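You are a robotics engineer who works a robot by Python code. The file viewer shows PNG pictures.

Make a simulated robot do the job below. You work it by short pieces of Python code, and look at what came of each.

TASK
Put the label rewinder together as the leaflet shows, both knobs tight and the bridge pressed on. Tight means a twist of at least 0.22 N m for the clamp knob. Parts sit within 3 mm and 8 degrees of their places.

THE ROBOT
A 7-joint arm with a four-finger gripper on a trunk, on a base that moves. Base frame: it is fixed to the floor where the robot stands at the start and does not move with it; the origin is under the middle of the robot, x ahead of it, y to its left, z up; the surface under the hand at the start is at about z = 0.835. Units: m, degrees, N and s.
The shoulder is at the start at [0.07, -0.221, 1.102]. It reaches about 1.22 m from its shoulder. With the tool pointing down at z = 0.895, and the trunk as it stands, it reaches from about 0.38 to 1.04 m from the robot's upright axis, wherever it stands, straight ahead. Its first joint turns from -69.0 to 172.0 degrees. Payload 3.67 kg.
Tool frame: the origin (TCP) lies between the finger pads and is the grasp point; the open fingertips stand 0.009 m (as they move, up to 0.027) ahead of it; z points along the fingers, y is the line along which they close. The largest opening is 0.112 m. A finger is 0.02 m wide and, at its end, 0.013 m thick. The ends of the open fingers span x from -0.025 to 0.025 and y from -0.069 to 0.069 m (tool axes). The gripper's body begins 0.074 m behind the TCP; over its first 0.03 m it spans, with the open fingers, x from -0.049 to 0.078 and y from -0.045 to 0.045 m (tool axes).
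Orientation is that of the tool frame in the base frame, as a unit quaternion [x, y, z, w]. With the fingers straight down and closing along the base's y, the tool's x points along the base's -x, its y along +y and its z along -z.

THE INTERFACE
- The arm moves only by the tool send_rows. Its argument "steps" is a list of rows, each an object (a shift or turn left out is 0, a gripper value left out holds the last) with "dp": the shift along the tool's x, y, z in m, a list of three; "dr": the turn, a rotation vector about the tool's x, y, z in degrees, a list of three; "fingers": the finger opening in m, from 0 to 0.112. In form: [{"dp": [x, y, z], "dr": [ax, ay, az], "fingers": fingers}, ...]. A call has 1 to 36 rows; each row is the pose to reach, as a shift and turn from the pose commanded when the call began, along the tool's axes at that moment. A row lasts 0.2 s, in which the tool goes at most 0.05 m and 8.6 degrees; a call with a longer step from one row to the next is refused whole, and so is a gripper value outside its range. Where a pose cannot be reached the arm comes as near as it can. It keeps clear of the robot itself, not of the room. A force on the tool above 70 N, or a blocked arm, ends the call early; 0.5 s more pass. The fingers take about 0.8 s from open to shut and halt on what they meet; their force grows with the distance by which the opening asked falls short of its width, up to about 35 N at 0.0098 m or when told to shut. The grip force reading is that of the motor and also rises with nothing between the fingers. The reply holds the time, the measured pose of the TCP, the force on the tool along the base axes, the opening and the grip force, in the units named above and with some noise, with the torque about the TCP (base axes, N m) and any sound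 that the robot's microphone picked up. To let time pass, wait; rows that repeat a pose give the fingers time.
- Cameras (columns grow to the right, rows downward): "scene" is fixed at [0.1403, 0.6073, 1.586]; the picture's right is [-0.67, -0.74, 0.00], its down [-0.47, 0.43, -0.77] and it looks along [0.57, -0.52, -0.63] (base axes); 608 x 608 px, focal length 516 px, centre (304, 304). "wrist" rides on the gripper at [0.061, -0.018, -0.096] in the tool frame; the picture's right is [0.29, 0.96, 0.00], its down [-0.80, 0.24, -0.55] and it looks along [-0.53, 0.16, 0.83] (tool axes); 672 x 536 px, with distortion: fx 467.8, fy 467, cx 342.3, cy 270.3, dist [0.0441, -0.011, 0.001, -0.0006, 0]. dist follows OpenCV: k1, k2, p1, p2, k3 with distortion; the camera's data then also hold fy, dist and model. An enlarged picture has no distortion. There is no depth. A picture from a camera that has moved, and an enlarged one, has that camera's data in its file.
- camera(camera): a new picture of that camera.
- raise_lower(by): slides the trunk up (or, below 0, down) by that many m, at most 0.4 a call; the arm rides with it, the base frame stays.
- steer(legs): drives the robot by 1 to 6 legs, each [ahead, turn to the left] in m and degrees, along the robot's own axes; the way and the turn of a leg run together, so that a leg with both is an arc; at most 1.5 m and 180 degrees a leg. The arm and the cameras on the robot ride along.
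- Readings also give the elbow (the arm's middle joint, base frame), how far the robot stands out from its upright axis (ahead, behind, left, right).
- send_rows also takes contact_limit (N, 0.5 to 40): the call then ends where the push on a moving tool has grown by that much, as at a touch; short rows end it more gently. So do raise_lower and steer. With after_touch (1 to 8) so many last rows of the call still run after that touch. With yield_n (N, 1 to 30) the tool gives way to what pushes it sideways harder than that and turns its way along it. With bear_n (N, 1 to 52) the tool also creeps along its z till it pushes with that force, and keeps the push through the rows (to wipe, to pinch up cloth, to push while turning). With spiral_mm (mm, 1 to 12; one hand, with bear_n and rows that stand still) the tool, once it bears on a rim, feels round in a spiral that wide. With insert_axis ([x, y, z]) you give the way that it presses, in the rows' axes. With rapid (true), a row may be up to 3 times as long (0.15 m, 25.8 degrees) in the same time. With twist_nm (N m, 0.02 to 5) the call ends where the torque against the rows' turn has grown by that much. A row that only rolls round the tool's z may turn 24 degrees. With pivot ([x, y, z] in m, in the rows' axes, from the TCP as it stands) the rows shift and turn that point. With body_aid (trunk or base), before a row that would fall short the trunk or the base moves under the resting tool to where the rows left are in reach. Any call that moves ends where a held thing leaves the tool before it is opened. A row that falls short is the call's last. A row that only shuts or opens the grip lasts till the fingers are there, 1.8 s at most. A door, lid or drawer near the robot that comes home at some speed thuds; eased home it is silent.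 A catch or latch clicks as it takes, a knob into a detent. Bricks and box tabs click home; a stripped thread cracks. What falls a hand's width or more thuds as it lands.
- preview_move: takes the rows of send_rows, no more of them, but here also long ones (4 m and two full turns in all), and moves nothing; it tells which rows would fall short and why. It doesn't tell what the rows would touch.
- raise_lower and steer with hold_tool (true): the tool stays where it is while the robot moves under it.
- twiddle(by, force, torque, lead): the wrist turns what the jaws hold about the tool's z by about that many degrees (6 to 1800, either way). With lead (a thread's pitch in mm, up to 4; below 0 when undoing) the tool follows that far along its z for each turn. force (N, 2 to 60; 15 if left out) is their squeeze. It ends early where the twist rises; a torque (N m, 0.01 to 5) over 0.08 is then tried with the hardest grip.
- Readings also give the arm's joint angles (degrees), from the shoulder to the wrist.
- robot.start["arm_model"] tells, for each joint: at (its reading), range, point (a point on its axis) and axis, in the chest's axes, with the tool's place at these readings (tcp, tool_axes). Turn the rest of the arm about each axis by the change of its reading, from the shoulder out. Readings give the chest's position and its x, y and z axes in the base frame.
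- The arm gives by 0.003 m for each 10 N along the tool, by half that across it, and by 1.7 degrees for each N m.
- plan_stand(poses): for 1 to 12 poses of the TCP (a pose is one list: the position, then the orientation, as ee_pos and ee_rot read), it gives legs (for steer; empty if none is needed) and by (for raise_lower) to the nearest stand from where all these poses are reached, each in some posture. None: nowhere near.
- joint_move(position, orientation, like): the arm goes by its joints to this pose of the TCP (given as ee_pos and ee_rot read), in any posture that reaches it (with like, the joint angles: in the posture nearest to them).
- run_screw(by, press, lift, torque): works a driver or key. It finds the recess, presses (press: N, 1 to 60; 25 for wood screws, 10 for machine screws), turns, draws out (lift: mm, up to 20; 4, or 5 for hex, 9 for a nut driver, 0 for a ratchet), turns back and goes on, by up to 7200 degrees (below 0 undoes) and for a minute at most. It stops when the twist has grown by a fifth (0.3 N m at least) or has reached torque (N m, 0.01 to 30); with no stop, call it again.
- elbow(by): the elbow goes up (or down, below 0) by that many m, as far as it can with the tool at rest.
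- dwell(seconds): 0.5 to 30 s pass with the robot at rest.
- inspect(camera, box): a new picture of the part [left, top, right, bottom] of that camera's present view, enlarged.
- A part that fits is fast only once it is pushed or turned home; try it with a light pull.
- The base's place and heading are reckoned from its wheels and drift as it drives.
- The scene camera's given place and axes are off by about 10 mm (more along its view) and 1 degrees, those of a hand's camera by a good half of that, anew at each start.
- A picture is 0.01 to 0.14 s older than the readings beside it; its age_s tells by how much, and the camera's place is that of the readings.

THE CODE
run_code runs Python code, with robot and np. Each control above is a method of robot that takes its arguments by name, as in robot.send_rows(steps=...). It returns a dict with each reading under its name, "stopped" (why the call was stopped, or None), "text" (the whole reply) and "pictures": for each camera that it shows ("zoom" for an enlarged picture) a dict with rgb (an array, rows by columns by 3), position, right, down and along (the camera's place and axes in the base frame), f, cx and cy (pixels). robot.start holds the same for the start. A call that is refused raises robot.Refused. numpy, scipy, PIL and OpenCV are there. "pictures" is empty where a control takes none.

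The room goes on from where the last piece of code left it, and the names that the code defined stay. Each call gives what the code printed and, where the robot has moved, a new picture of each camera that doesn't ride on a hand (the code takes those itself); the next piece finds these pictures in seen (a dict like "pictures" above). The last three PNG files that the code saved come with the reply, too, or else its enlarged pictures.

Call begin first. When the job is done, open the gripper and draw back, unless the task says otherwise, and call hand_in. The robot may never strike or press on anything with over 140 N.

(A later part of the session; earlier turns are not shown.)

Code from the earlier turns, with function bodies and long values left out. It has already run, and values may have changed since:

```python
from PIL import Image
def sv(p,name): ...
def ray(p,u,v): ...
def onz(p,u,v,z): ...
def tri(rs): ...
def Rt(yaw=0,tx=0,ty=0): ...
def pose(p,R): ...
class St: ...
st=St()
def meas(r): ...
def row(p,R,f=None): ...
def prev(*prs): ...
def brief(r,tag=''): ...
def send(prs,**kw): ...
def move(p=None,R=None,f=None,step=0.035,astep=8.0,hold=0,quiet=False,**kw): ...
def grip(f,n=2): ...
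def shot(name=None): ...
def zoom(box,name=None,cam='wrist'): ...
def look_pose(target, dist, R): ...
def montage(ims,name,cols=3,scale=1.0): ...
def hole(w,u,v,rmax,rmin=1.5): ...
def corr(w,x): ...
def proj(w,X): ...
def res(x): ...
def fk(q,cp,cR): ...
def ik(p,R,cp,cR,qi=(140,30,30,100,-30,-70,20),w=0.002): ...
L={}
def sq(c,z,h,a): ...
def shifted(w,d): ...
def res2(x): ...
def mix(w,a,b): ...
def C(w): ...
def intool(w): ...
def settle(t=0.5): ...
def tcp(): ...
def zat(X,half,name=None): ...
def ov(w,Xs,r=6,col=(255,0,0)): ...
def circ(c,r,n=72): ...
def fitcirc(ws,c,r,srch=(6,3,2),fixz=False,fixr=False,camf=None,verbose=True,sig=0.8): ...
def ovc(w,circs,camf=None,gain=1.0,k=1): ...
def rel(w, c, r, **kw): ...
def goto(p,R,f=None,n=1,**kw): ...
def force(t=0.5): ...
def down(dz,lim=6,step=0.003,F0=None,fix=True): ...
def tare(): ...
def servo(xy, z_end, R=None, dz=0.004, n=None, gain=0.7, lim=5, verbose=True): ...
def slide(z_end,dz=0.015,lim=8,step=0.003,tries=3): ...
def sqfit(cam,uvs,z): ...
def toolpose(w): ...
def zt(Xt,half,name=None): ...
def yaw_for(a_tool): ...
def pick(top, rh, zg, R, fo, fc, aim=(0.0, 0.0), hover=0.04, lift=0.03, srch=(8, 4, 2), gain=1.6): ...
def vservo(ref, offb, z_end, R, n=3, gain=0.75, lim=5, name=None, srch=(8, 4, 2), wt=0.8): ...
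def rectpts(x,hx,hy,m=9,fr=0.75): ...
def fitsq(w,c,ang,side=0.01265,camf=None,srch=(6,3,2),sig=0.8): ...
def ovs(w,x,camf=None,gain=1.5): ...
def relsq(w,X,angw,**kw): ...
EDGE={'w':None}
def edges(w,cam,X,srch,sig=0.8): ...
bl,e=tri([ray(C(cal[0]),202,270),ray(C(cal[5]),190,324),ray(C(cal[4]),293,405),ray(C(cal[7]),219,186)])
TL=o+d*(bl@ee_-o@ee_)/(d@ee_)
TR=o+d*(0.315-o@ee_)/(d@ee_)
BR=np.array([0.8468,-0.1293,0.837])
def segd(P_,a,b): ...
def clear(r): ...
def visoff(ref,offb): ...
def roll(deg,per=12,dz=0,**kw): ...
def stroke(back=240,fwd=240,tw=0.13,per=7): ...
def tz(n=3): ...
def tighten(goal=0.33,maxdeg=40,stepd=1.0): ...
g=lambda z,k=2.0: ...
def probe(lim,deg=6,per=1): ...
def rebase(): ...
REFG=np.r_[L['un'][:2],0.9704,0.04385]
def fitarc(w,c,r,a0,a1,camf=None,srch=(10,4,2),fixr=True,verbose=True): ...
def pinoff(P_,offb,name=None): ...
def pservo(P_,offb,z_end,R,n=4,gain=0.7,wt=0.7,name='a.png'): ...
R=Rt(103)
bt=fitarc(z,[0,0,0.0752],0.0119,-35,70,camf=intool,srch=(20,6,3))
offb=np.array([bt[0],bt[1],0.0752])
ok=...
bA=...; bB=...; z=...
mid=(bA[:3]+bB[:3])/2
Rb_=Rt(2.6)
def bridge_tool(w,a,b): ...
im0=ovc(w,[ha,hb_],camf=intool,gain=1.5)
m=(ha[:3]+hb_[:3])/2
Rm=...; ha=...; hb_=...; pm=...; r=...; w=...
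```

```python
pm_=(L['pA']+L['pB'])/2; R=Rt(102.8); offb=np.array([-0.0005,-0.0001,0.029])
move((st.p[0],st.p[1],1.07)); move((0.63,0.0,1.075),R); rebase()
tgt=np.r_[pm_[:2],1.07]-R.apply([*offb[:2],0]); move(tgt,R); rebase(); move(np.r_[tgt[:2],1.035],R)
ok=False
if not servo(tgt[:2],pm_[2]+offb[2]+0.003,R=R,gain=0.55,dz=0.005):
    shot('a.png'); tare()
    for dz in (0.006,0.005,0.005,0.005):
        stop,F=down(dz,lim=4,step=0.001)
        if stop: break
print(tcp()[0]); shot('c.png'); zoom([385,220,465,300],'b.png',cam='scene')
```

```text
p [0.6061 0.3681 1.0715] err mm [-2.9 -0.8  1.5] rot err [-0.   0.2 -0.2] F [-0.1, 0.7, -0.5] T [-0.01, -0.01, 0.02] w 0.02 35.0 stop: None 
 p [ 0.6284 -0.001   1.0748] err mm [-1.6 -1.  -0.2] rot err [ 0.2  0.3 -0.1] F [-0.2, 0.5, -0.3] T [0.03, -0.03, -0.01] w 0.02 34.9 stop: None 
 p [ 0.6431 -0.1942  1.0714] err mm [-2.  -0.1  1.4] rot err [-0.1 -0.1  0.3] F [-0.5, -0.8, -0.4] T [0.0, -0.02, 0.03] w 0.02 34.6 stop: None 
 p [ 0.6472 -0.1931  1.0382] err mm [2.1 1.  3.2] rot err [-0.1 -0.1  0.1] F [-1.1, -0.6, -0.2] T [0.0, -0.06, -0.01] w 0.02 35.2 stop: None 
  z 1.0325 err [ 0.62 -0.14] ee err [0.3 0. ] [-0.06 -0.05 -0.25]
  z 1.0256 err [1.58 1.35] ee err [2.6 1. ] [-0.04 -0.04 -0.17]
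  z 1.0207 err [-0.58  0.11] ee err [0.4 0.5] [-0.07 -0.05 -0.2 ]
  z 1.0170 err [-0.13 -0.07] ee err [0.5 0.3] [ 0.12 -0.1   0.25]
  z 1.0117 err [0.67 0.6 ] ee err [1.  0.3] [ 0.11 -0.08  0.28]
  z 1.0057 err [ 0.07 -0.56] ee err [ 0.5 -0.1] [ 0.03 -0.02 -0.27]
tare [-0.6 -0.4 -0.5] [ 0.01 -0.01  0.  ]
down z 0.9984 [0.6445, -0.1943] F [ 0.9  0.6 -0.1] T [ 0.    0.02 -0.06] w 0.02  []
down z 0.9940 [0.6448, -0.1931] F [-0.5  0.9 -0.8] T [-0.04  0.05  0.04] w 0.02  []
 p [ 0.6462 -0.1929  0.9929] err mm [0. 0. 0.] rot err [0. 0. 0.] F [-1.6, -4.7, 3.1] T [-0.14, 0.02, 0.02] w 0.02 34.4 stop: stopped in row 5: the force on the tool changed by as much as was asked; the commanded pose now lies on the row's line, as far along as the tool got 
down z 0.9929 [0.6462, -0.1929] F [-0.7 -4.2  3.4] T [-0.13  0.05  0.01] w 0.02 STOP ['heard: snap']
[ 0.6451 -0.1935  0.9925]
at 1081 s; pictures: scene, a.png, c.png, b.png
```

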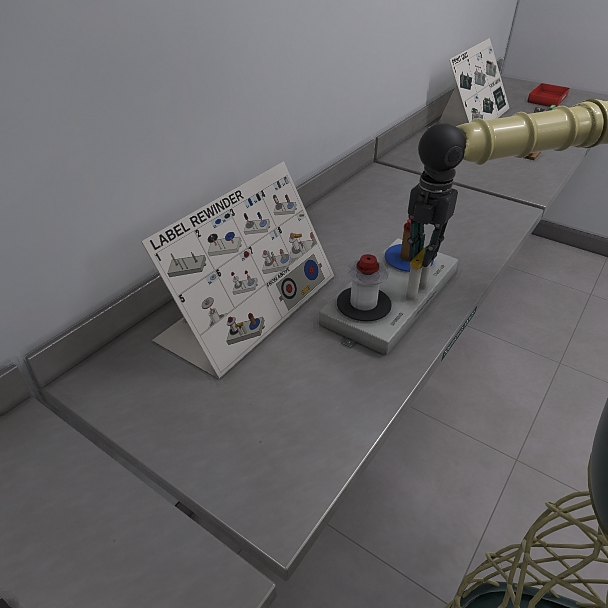

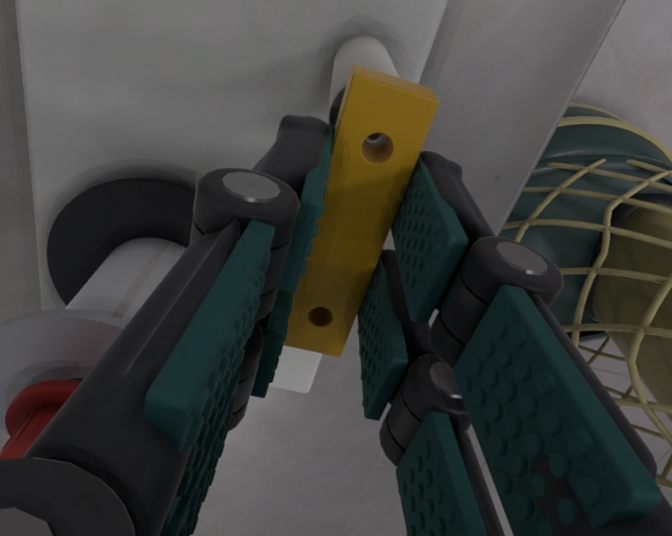

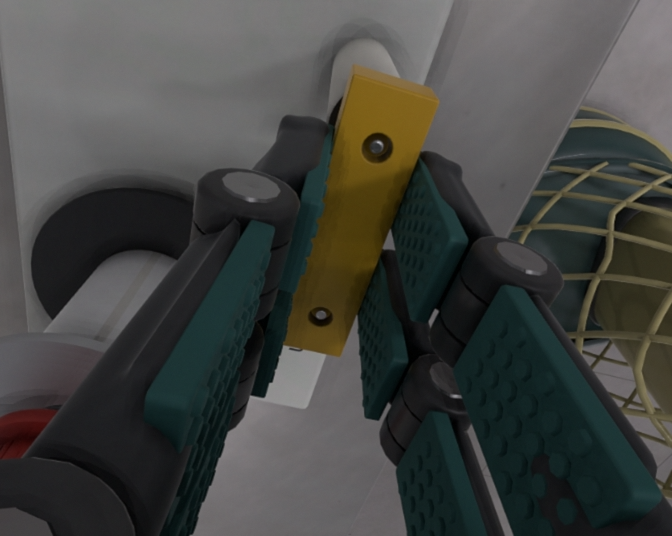

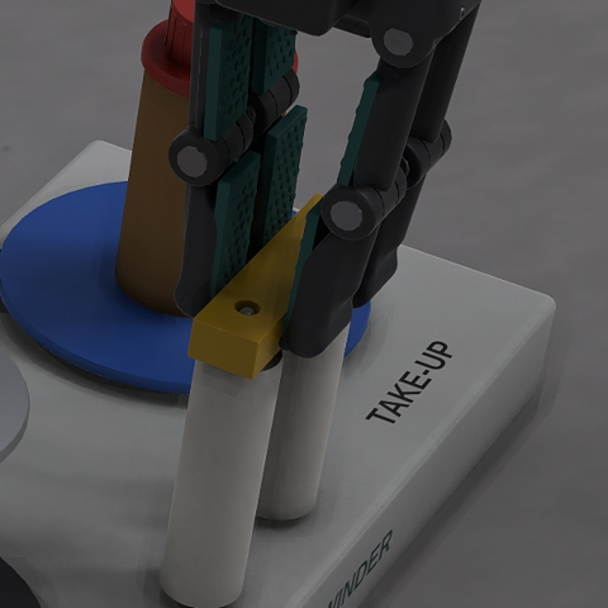

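```python
r=send([(st.p,st.R)]*12,bear_n=20); brief(r); print([l for l in r['text'].split('\n') if 'heard' in l],tcp()[0])
w=shot(); bridge_tool(w,[0.026,0,0.0164],[-0.026,0,0.0164])
for i in range(12):
    r=move(st.p+[0,0,0.001],quiet=True); F,Tq=force(); print(st.r['ee_pos'][2],F,[l for l in r['text'].split('\n') if 'heard' in l])
    if F[2]<-3.5 or st.r['ee_pos'][2]>0.995: break
shot('a.png'); zoom([385,220,465,300],'b.png',cam='scene')
```

```text
p [ 0.6461 -0.1929  0.9929] err mm [0. 0. 0.] rot err [0. 0. 0.] F [-0.3, -7.9, 21.2] T [-0.19, 0.08, -0.04] w 0.02 35.5 stop: None 
[] [ 0.6452 -0.1937  0.992 ]
circ [ 0.0256 -0.0001  0.0164] dia 7.18 n 72 med 0.07
circ [-0.026  -0.      0.0164] dia 3.13 n 72 med 0.12
mid [-0.0002 -0.0001  0.0164] len 0.0516 ang -0.09
0.9929 [-0.5 -2.2 17.9] []
0.9929 [ 0.6 -1.1 12.3] []
0.9928 [-0.4 -0.3 12.2] []
0.9928 [ 2.  -2.1 11.7] []
0.9928 [ 0.9 -1.7  8.3] []
0.9928 [-2.6 -0.7  6.1] []
0.9928 [-3.2 -1.8  3.4] []
0.9928 [-5.1 -2.6 -0.9] []
0.9928 [-3.4 -0.9 -4.2] []
at 1091 s; pictures: scene, a.png, b.png
```

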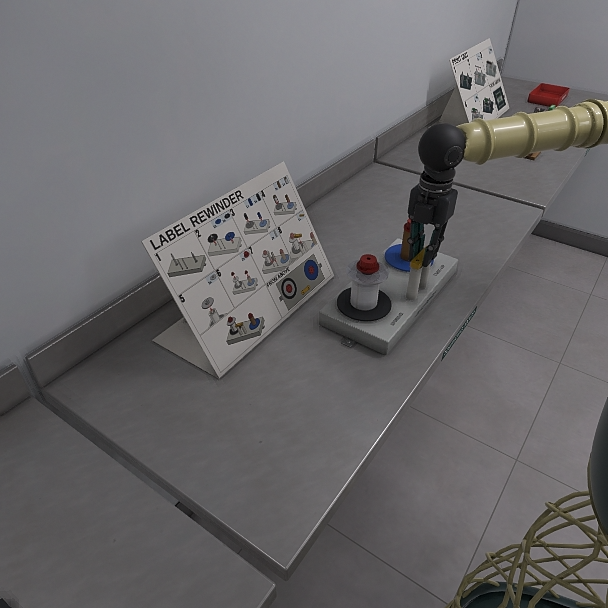

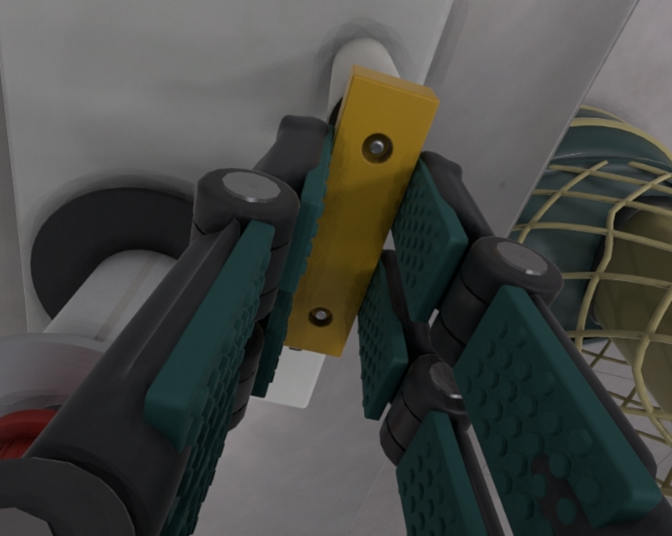

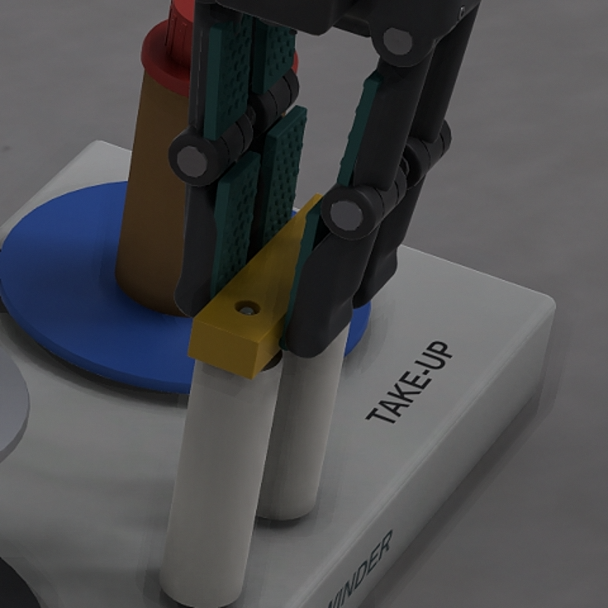

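```python
move(st.p-[0,0,0.0013],quiet=True); grip(0.04,3); move(st.p+[0,0,0.04],step=0.01,contact_limit=6); move(st.p+[0,0,0.06]); rebase()
move((0.60,-0.19,1.12),Rt(13),f=0.112); rebase()
Rv=Rt(0,0,-25); p=look_pose([0.69,-0.18,0.94],0.36,Rv); print(p,p+Rv.apply([0,0,-0.22]))
print(prev((p,Rv)))
Rv2=Rt(0,0,25); p2=look_pose([0.70,-0.18,0.94],0.36,Rv2); print(p2, prev((p2,Rv2)))
settle(); shot('a.png'); zoom([320,200,470,350],'b.png',cam='scene')
```

```text
grip p [ 0.6463 -0.1945  0.9923] err mm [ 0.2 -1.6 -8.3] rot err [0.3 0.4 0. ] F [-0.6, -0.2, 0.2] T [-0.01, 0.0, 0.01] w 0.0398 0.0 stop: None 
 p [ 0.6456 -0.1949  1.0333] err mm [-0.5 -2.  -7.3] rot err [0.3 0.4 0. ] F [0.1, 0.4, -0.1] T [0.01, 0.01, 0.01] w 0.0398 0.0 stop: None 
 p [ 0.6463 -0.1947  1.0897] err mm [  0.2  -1.8 -10.9] rot err [0.3 0.2 0. ] F [0.0, 0.7, -0.1] T [-0.01, 0.01, 0.01] w 0.0398 0.0 stop: None 
 p [ 0.6004 -0.1897  1.1214] err mm [0.4 0.3 1.4] rot err [ 0.1 -0.2 -0.1] F [0.1, 0.8, 0.4] T [0.01, -0.02, 0.0] w 0.1118 0.1 stop: None 
[ 0.4859 -0.2187  1.0695] [ 0.393  -0.2187  1.2689]
would fall short: row 1 (row 1: joint 4 at its end (1 is at the shoulder); short by 0.097 m and 21.0 degrees; the last pose is in reach with the trunk moved by -0.35 m; with body_aid the robot looks for a place from which the rows are in reach)
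[ 0.668  -0.2187  1.1796] every row is in reach
at 1100 s; pictures: scene, a.png, b.png
```

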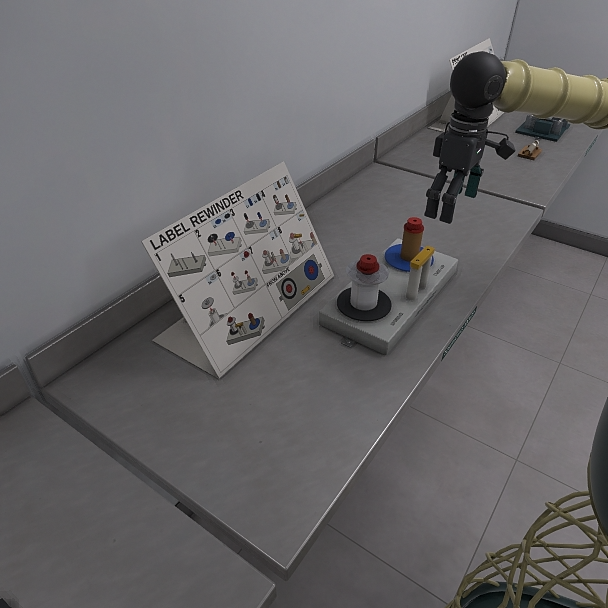

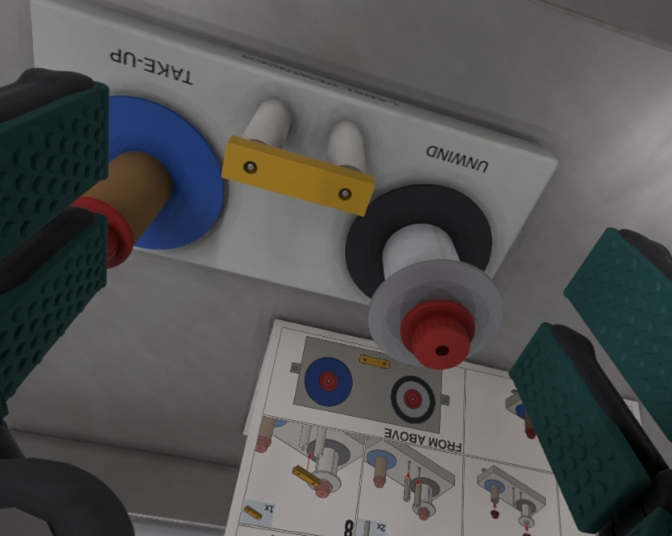

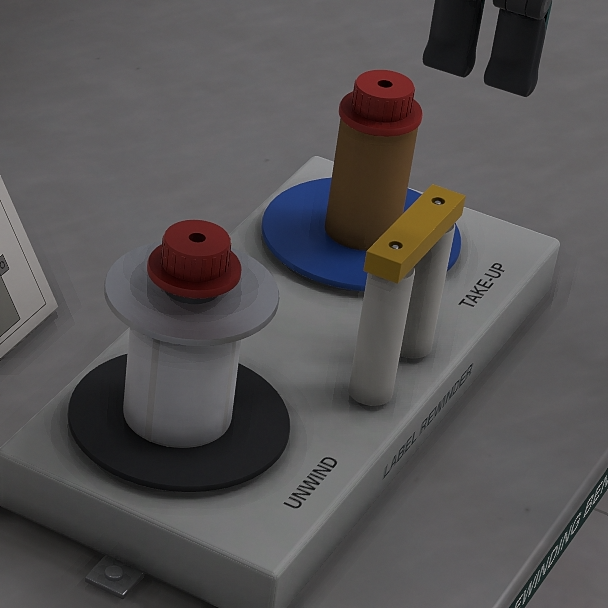

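```python
w=shot()
fitcirc([w],REFG[:3],REFG[3],fixr=True); fitcirc([w],np.r_[L['un'][:2],0.9995],0.00425,fixr=True)
Rv=Rt(0,0,-12); r=move((0.68,0.03,1.16),Rv,hold=1); settle(); w=shot()
def rot(z): return np.ascontiguousarray(np.rot90(np.clip(z['rgb']*1.3,0,255).astype(np.uint8),2))
def panel(a,b,half):
    X=bl+(TL-bl)*a+((BR-bl)*(1-a)+(TR-TL)*a)*b; return rot(zat(X,half))
montage([rot(w),panel(0.72,0.62,60),panel(0.72,0.86,60),panel(0.15,0.28,60)],'a.png',2)
```

```text
circ [ 0.6865 -0.0756  0.9748] dia 87.70 n 72 med 0.5
circ [ 0.6964 -0.0657  0.9916] dia 8.50 n 72 med 0.03
 p [0.6788 0.0316 1.1571] err mm [-1.2  1.6 -2.9] rot err [-0.4  0.1  0.2] F [-0.3, -0.5, -0.1] T [-0.02, -0.01, 0.0] w 0.1118 0.2 stop: None
at 1102 s; pictures: scene, a.png
```

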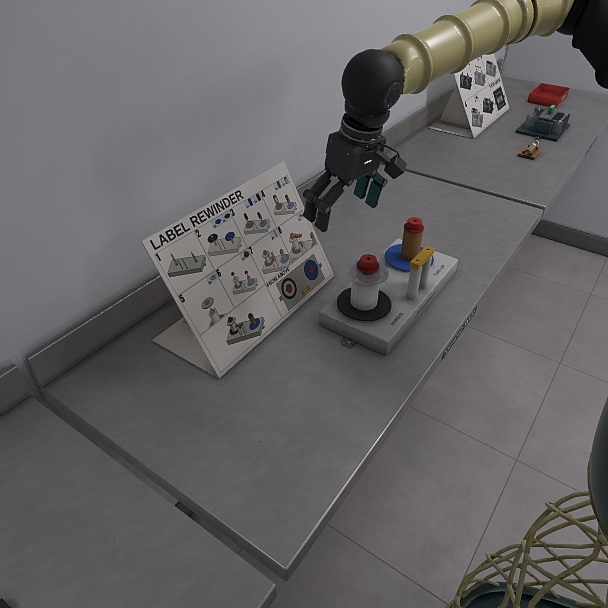

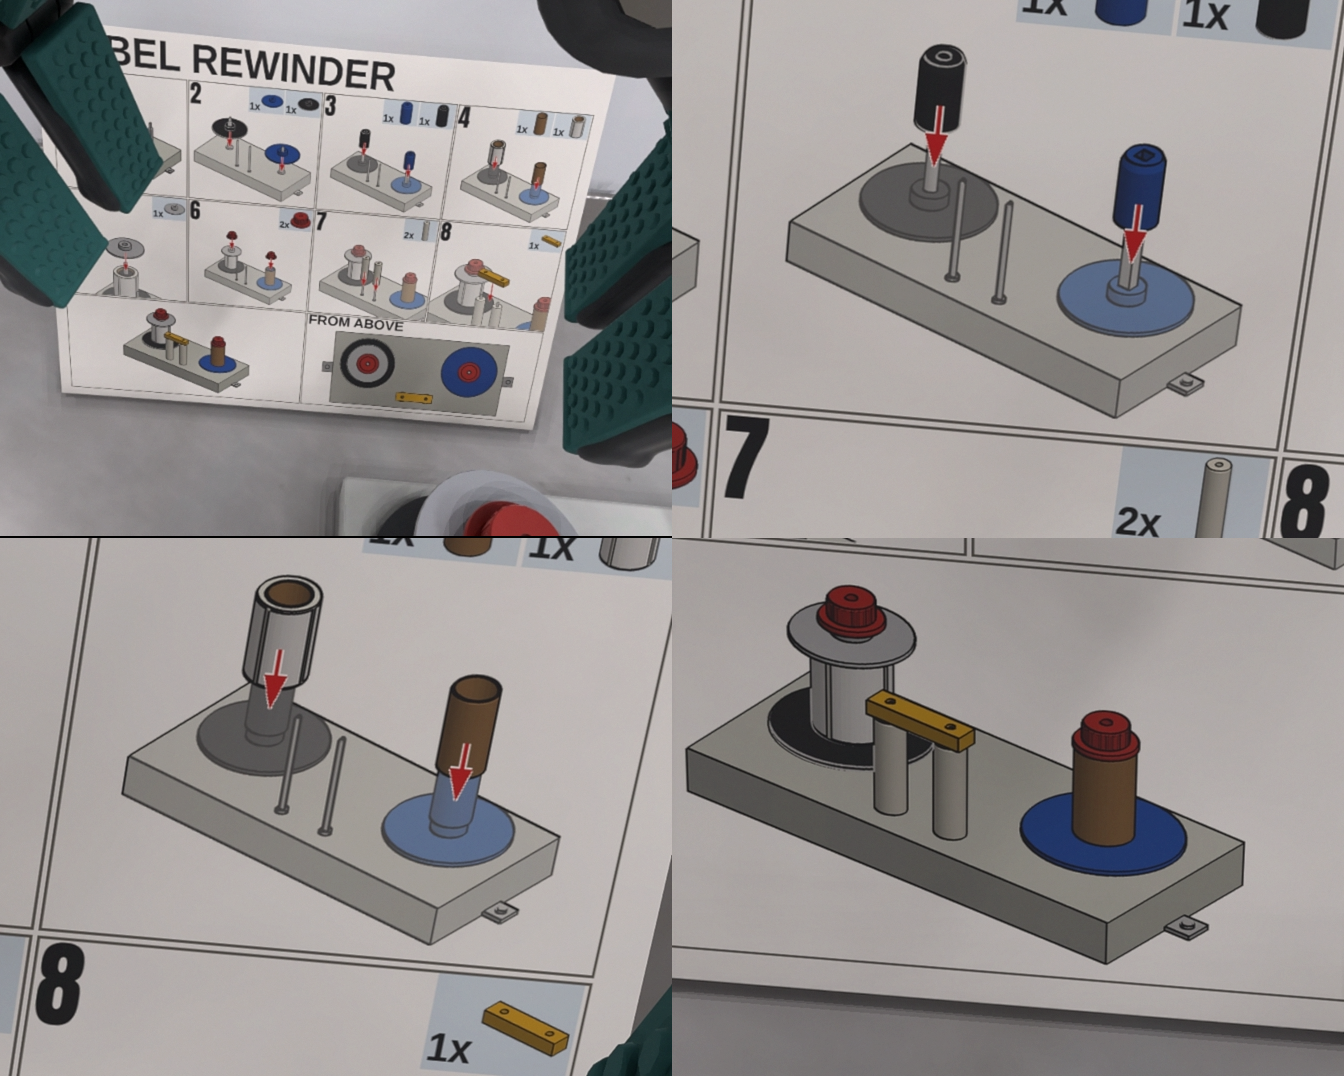

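```python
vs=[]
for p,yaw in (((0.68,-0.17,1.16),103),((0.68,-0.17,1.16),-70)):
    move(p,Rt(yaw),hold=1,quiet=True); settle(); vs.append(shot())
move((0.65,-0.18,1.2),Rt(13),hold=1,quiet=True); settle(); vs.append(shot())
out=[]
for n,c,rr in (('unwind knob',np.r_[L['un'][:2],0.9995],0.00425),('take-up knob',np.r_[L['tk'][:2],0.9865],0.00425),('grey disc',REFG[:3],REFG[3]),('bridge A',np.r_[L['pA'][:2],0.976],0.0035),('bridge B',np.r_[L['pB'][:2],0.976],0.0035)):
    print(n,end=' '); out.append(fitcirc(vs,c,rr,fixr=True,srch=(3,2)))
montage([ovc(v,out) for v in vs],'a.png',2)
r=move((0.60,0.0,1.22),Rt(20),f=0.112,hold=1); print(r['joint angles'])
zoom([320,200,470,350],'b.png',cam='scene')
```

```text
unwind knob circ [ 0.6915 -0.0709  1.    ] dia 8.50 n 144 med 0.28
take-up knob circ [ 0.7396 -0.2837  0.9876] dia 8.50 n 144 med 0.28
grey disc circ [ 0.6911 -0.0714  0.9706] dia 87.70 n 162 med 0.36
bridge A circ [ 0.6393 -0.1687  0.9784] dia 7.00 n 216 med 0.33
bridge B circ [ 0.6508 -0.219   0.9785] dia 7.00 n 216 med 0.27
 p [ 0.5969 -0.001   1.2192] err mm [-3.1 -1.  -0.8] rot err [-0.   0.1 -0.3] F [1.1, 0.1, 0.3] T [0.03, -0.02, -0.01] w 0.1118 0.0 stop: None 
[136.5, 67.0, 59.6, 130.9, -68.7, -89.3, 68.9]
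at 1118 s; pictures: scene, a.png, b.png
```

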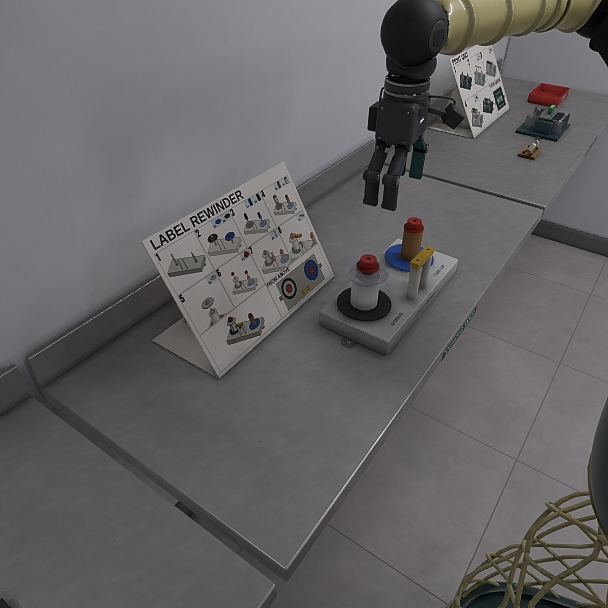

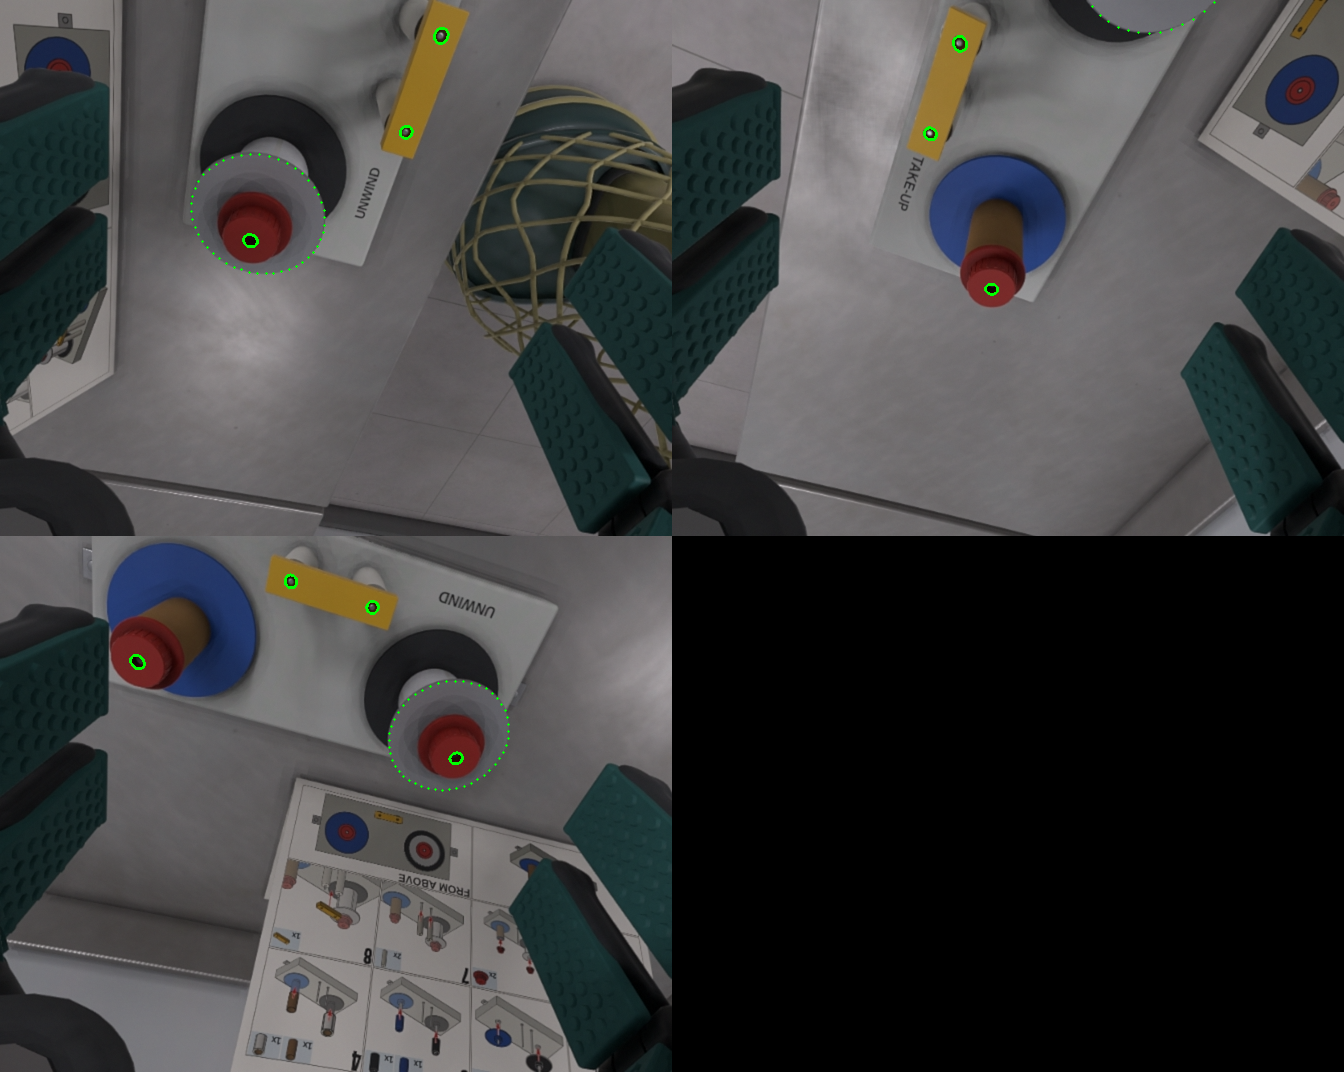

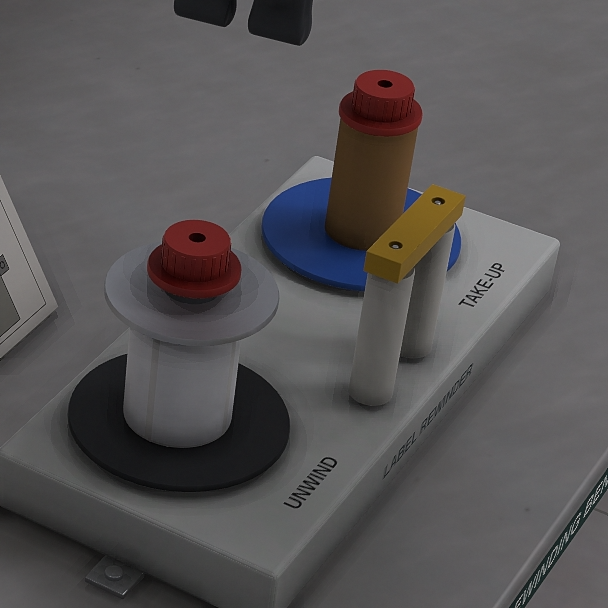

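Request:
hand_in()

```text
Handed in.
```

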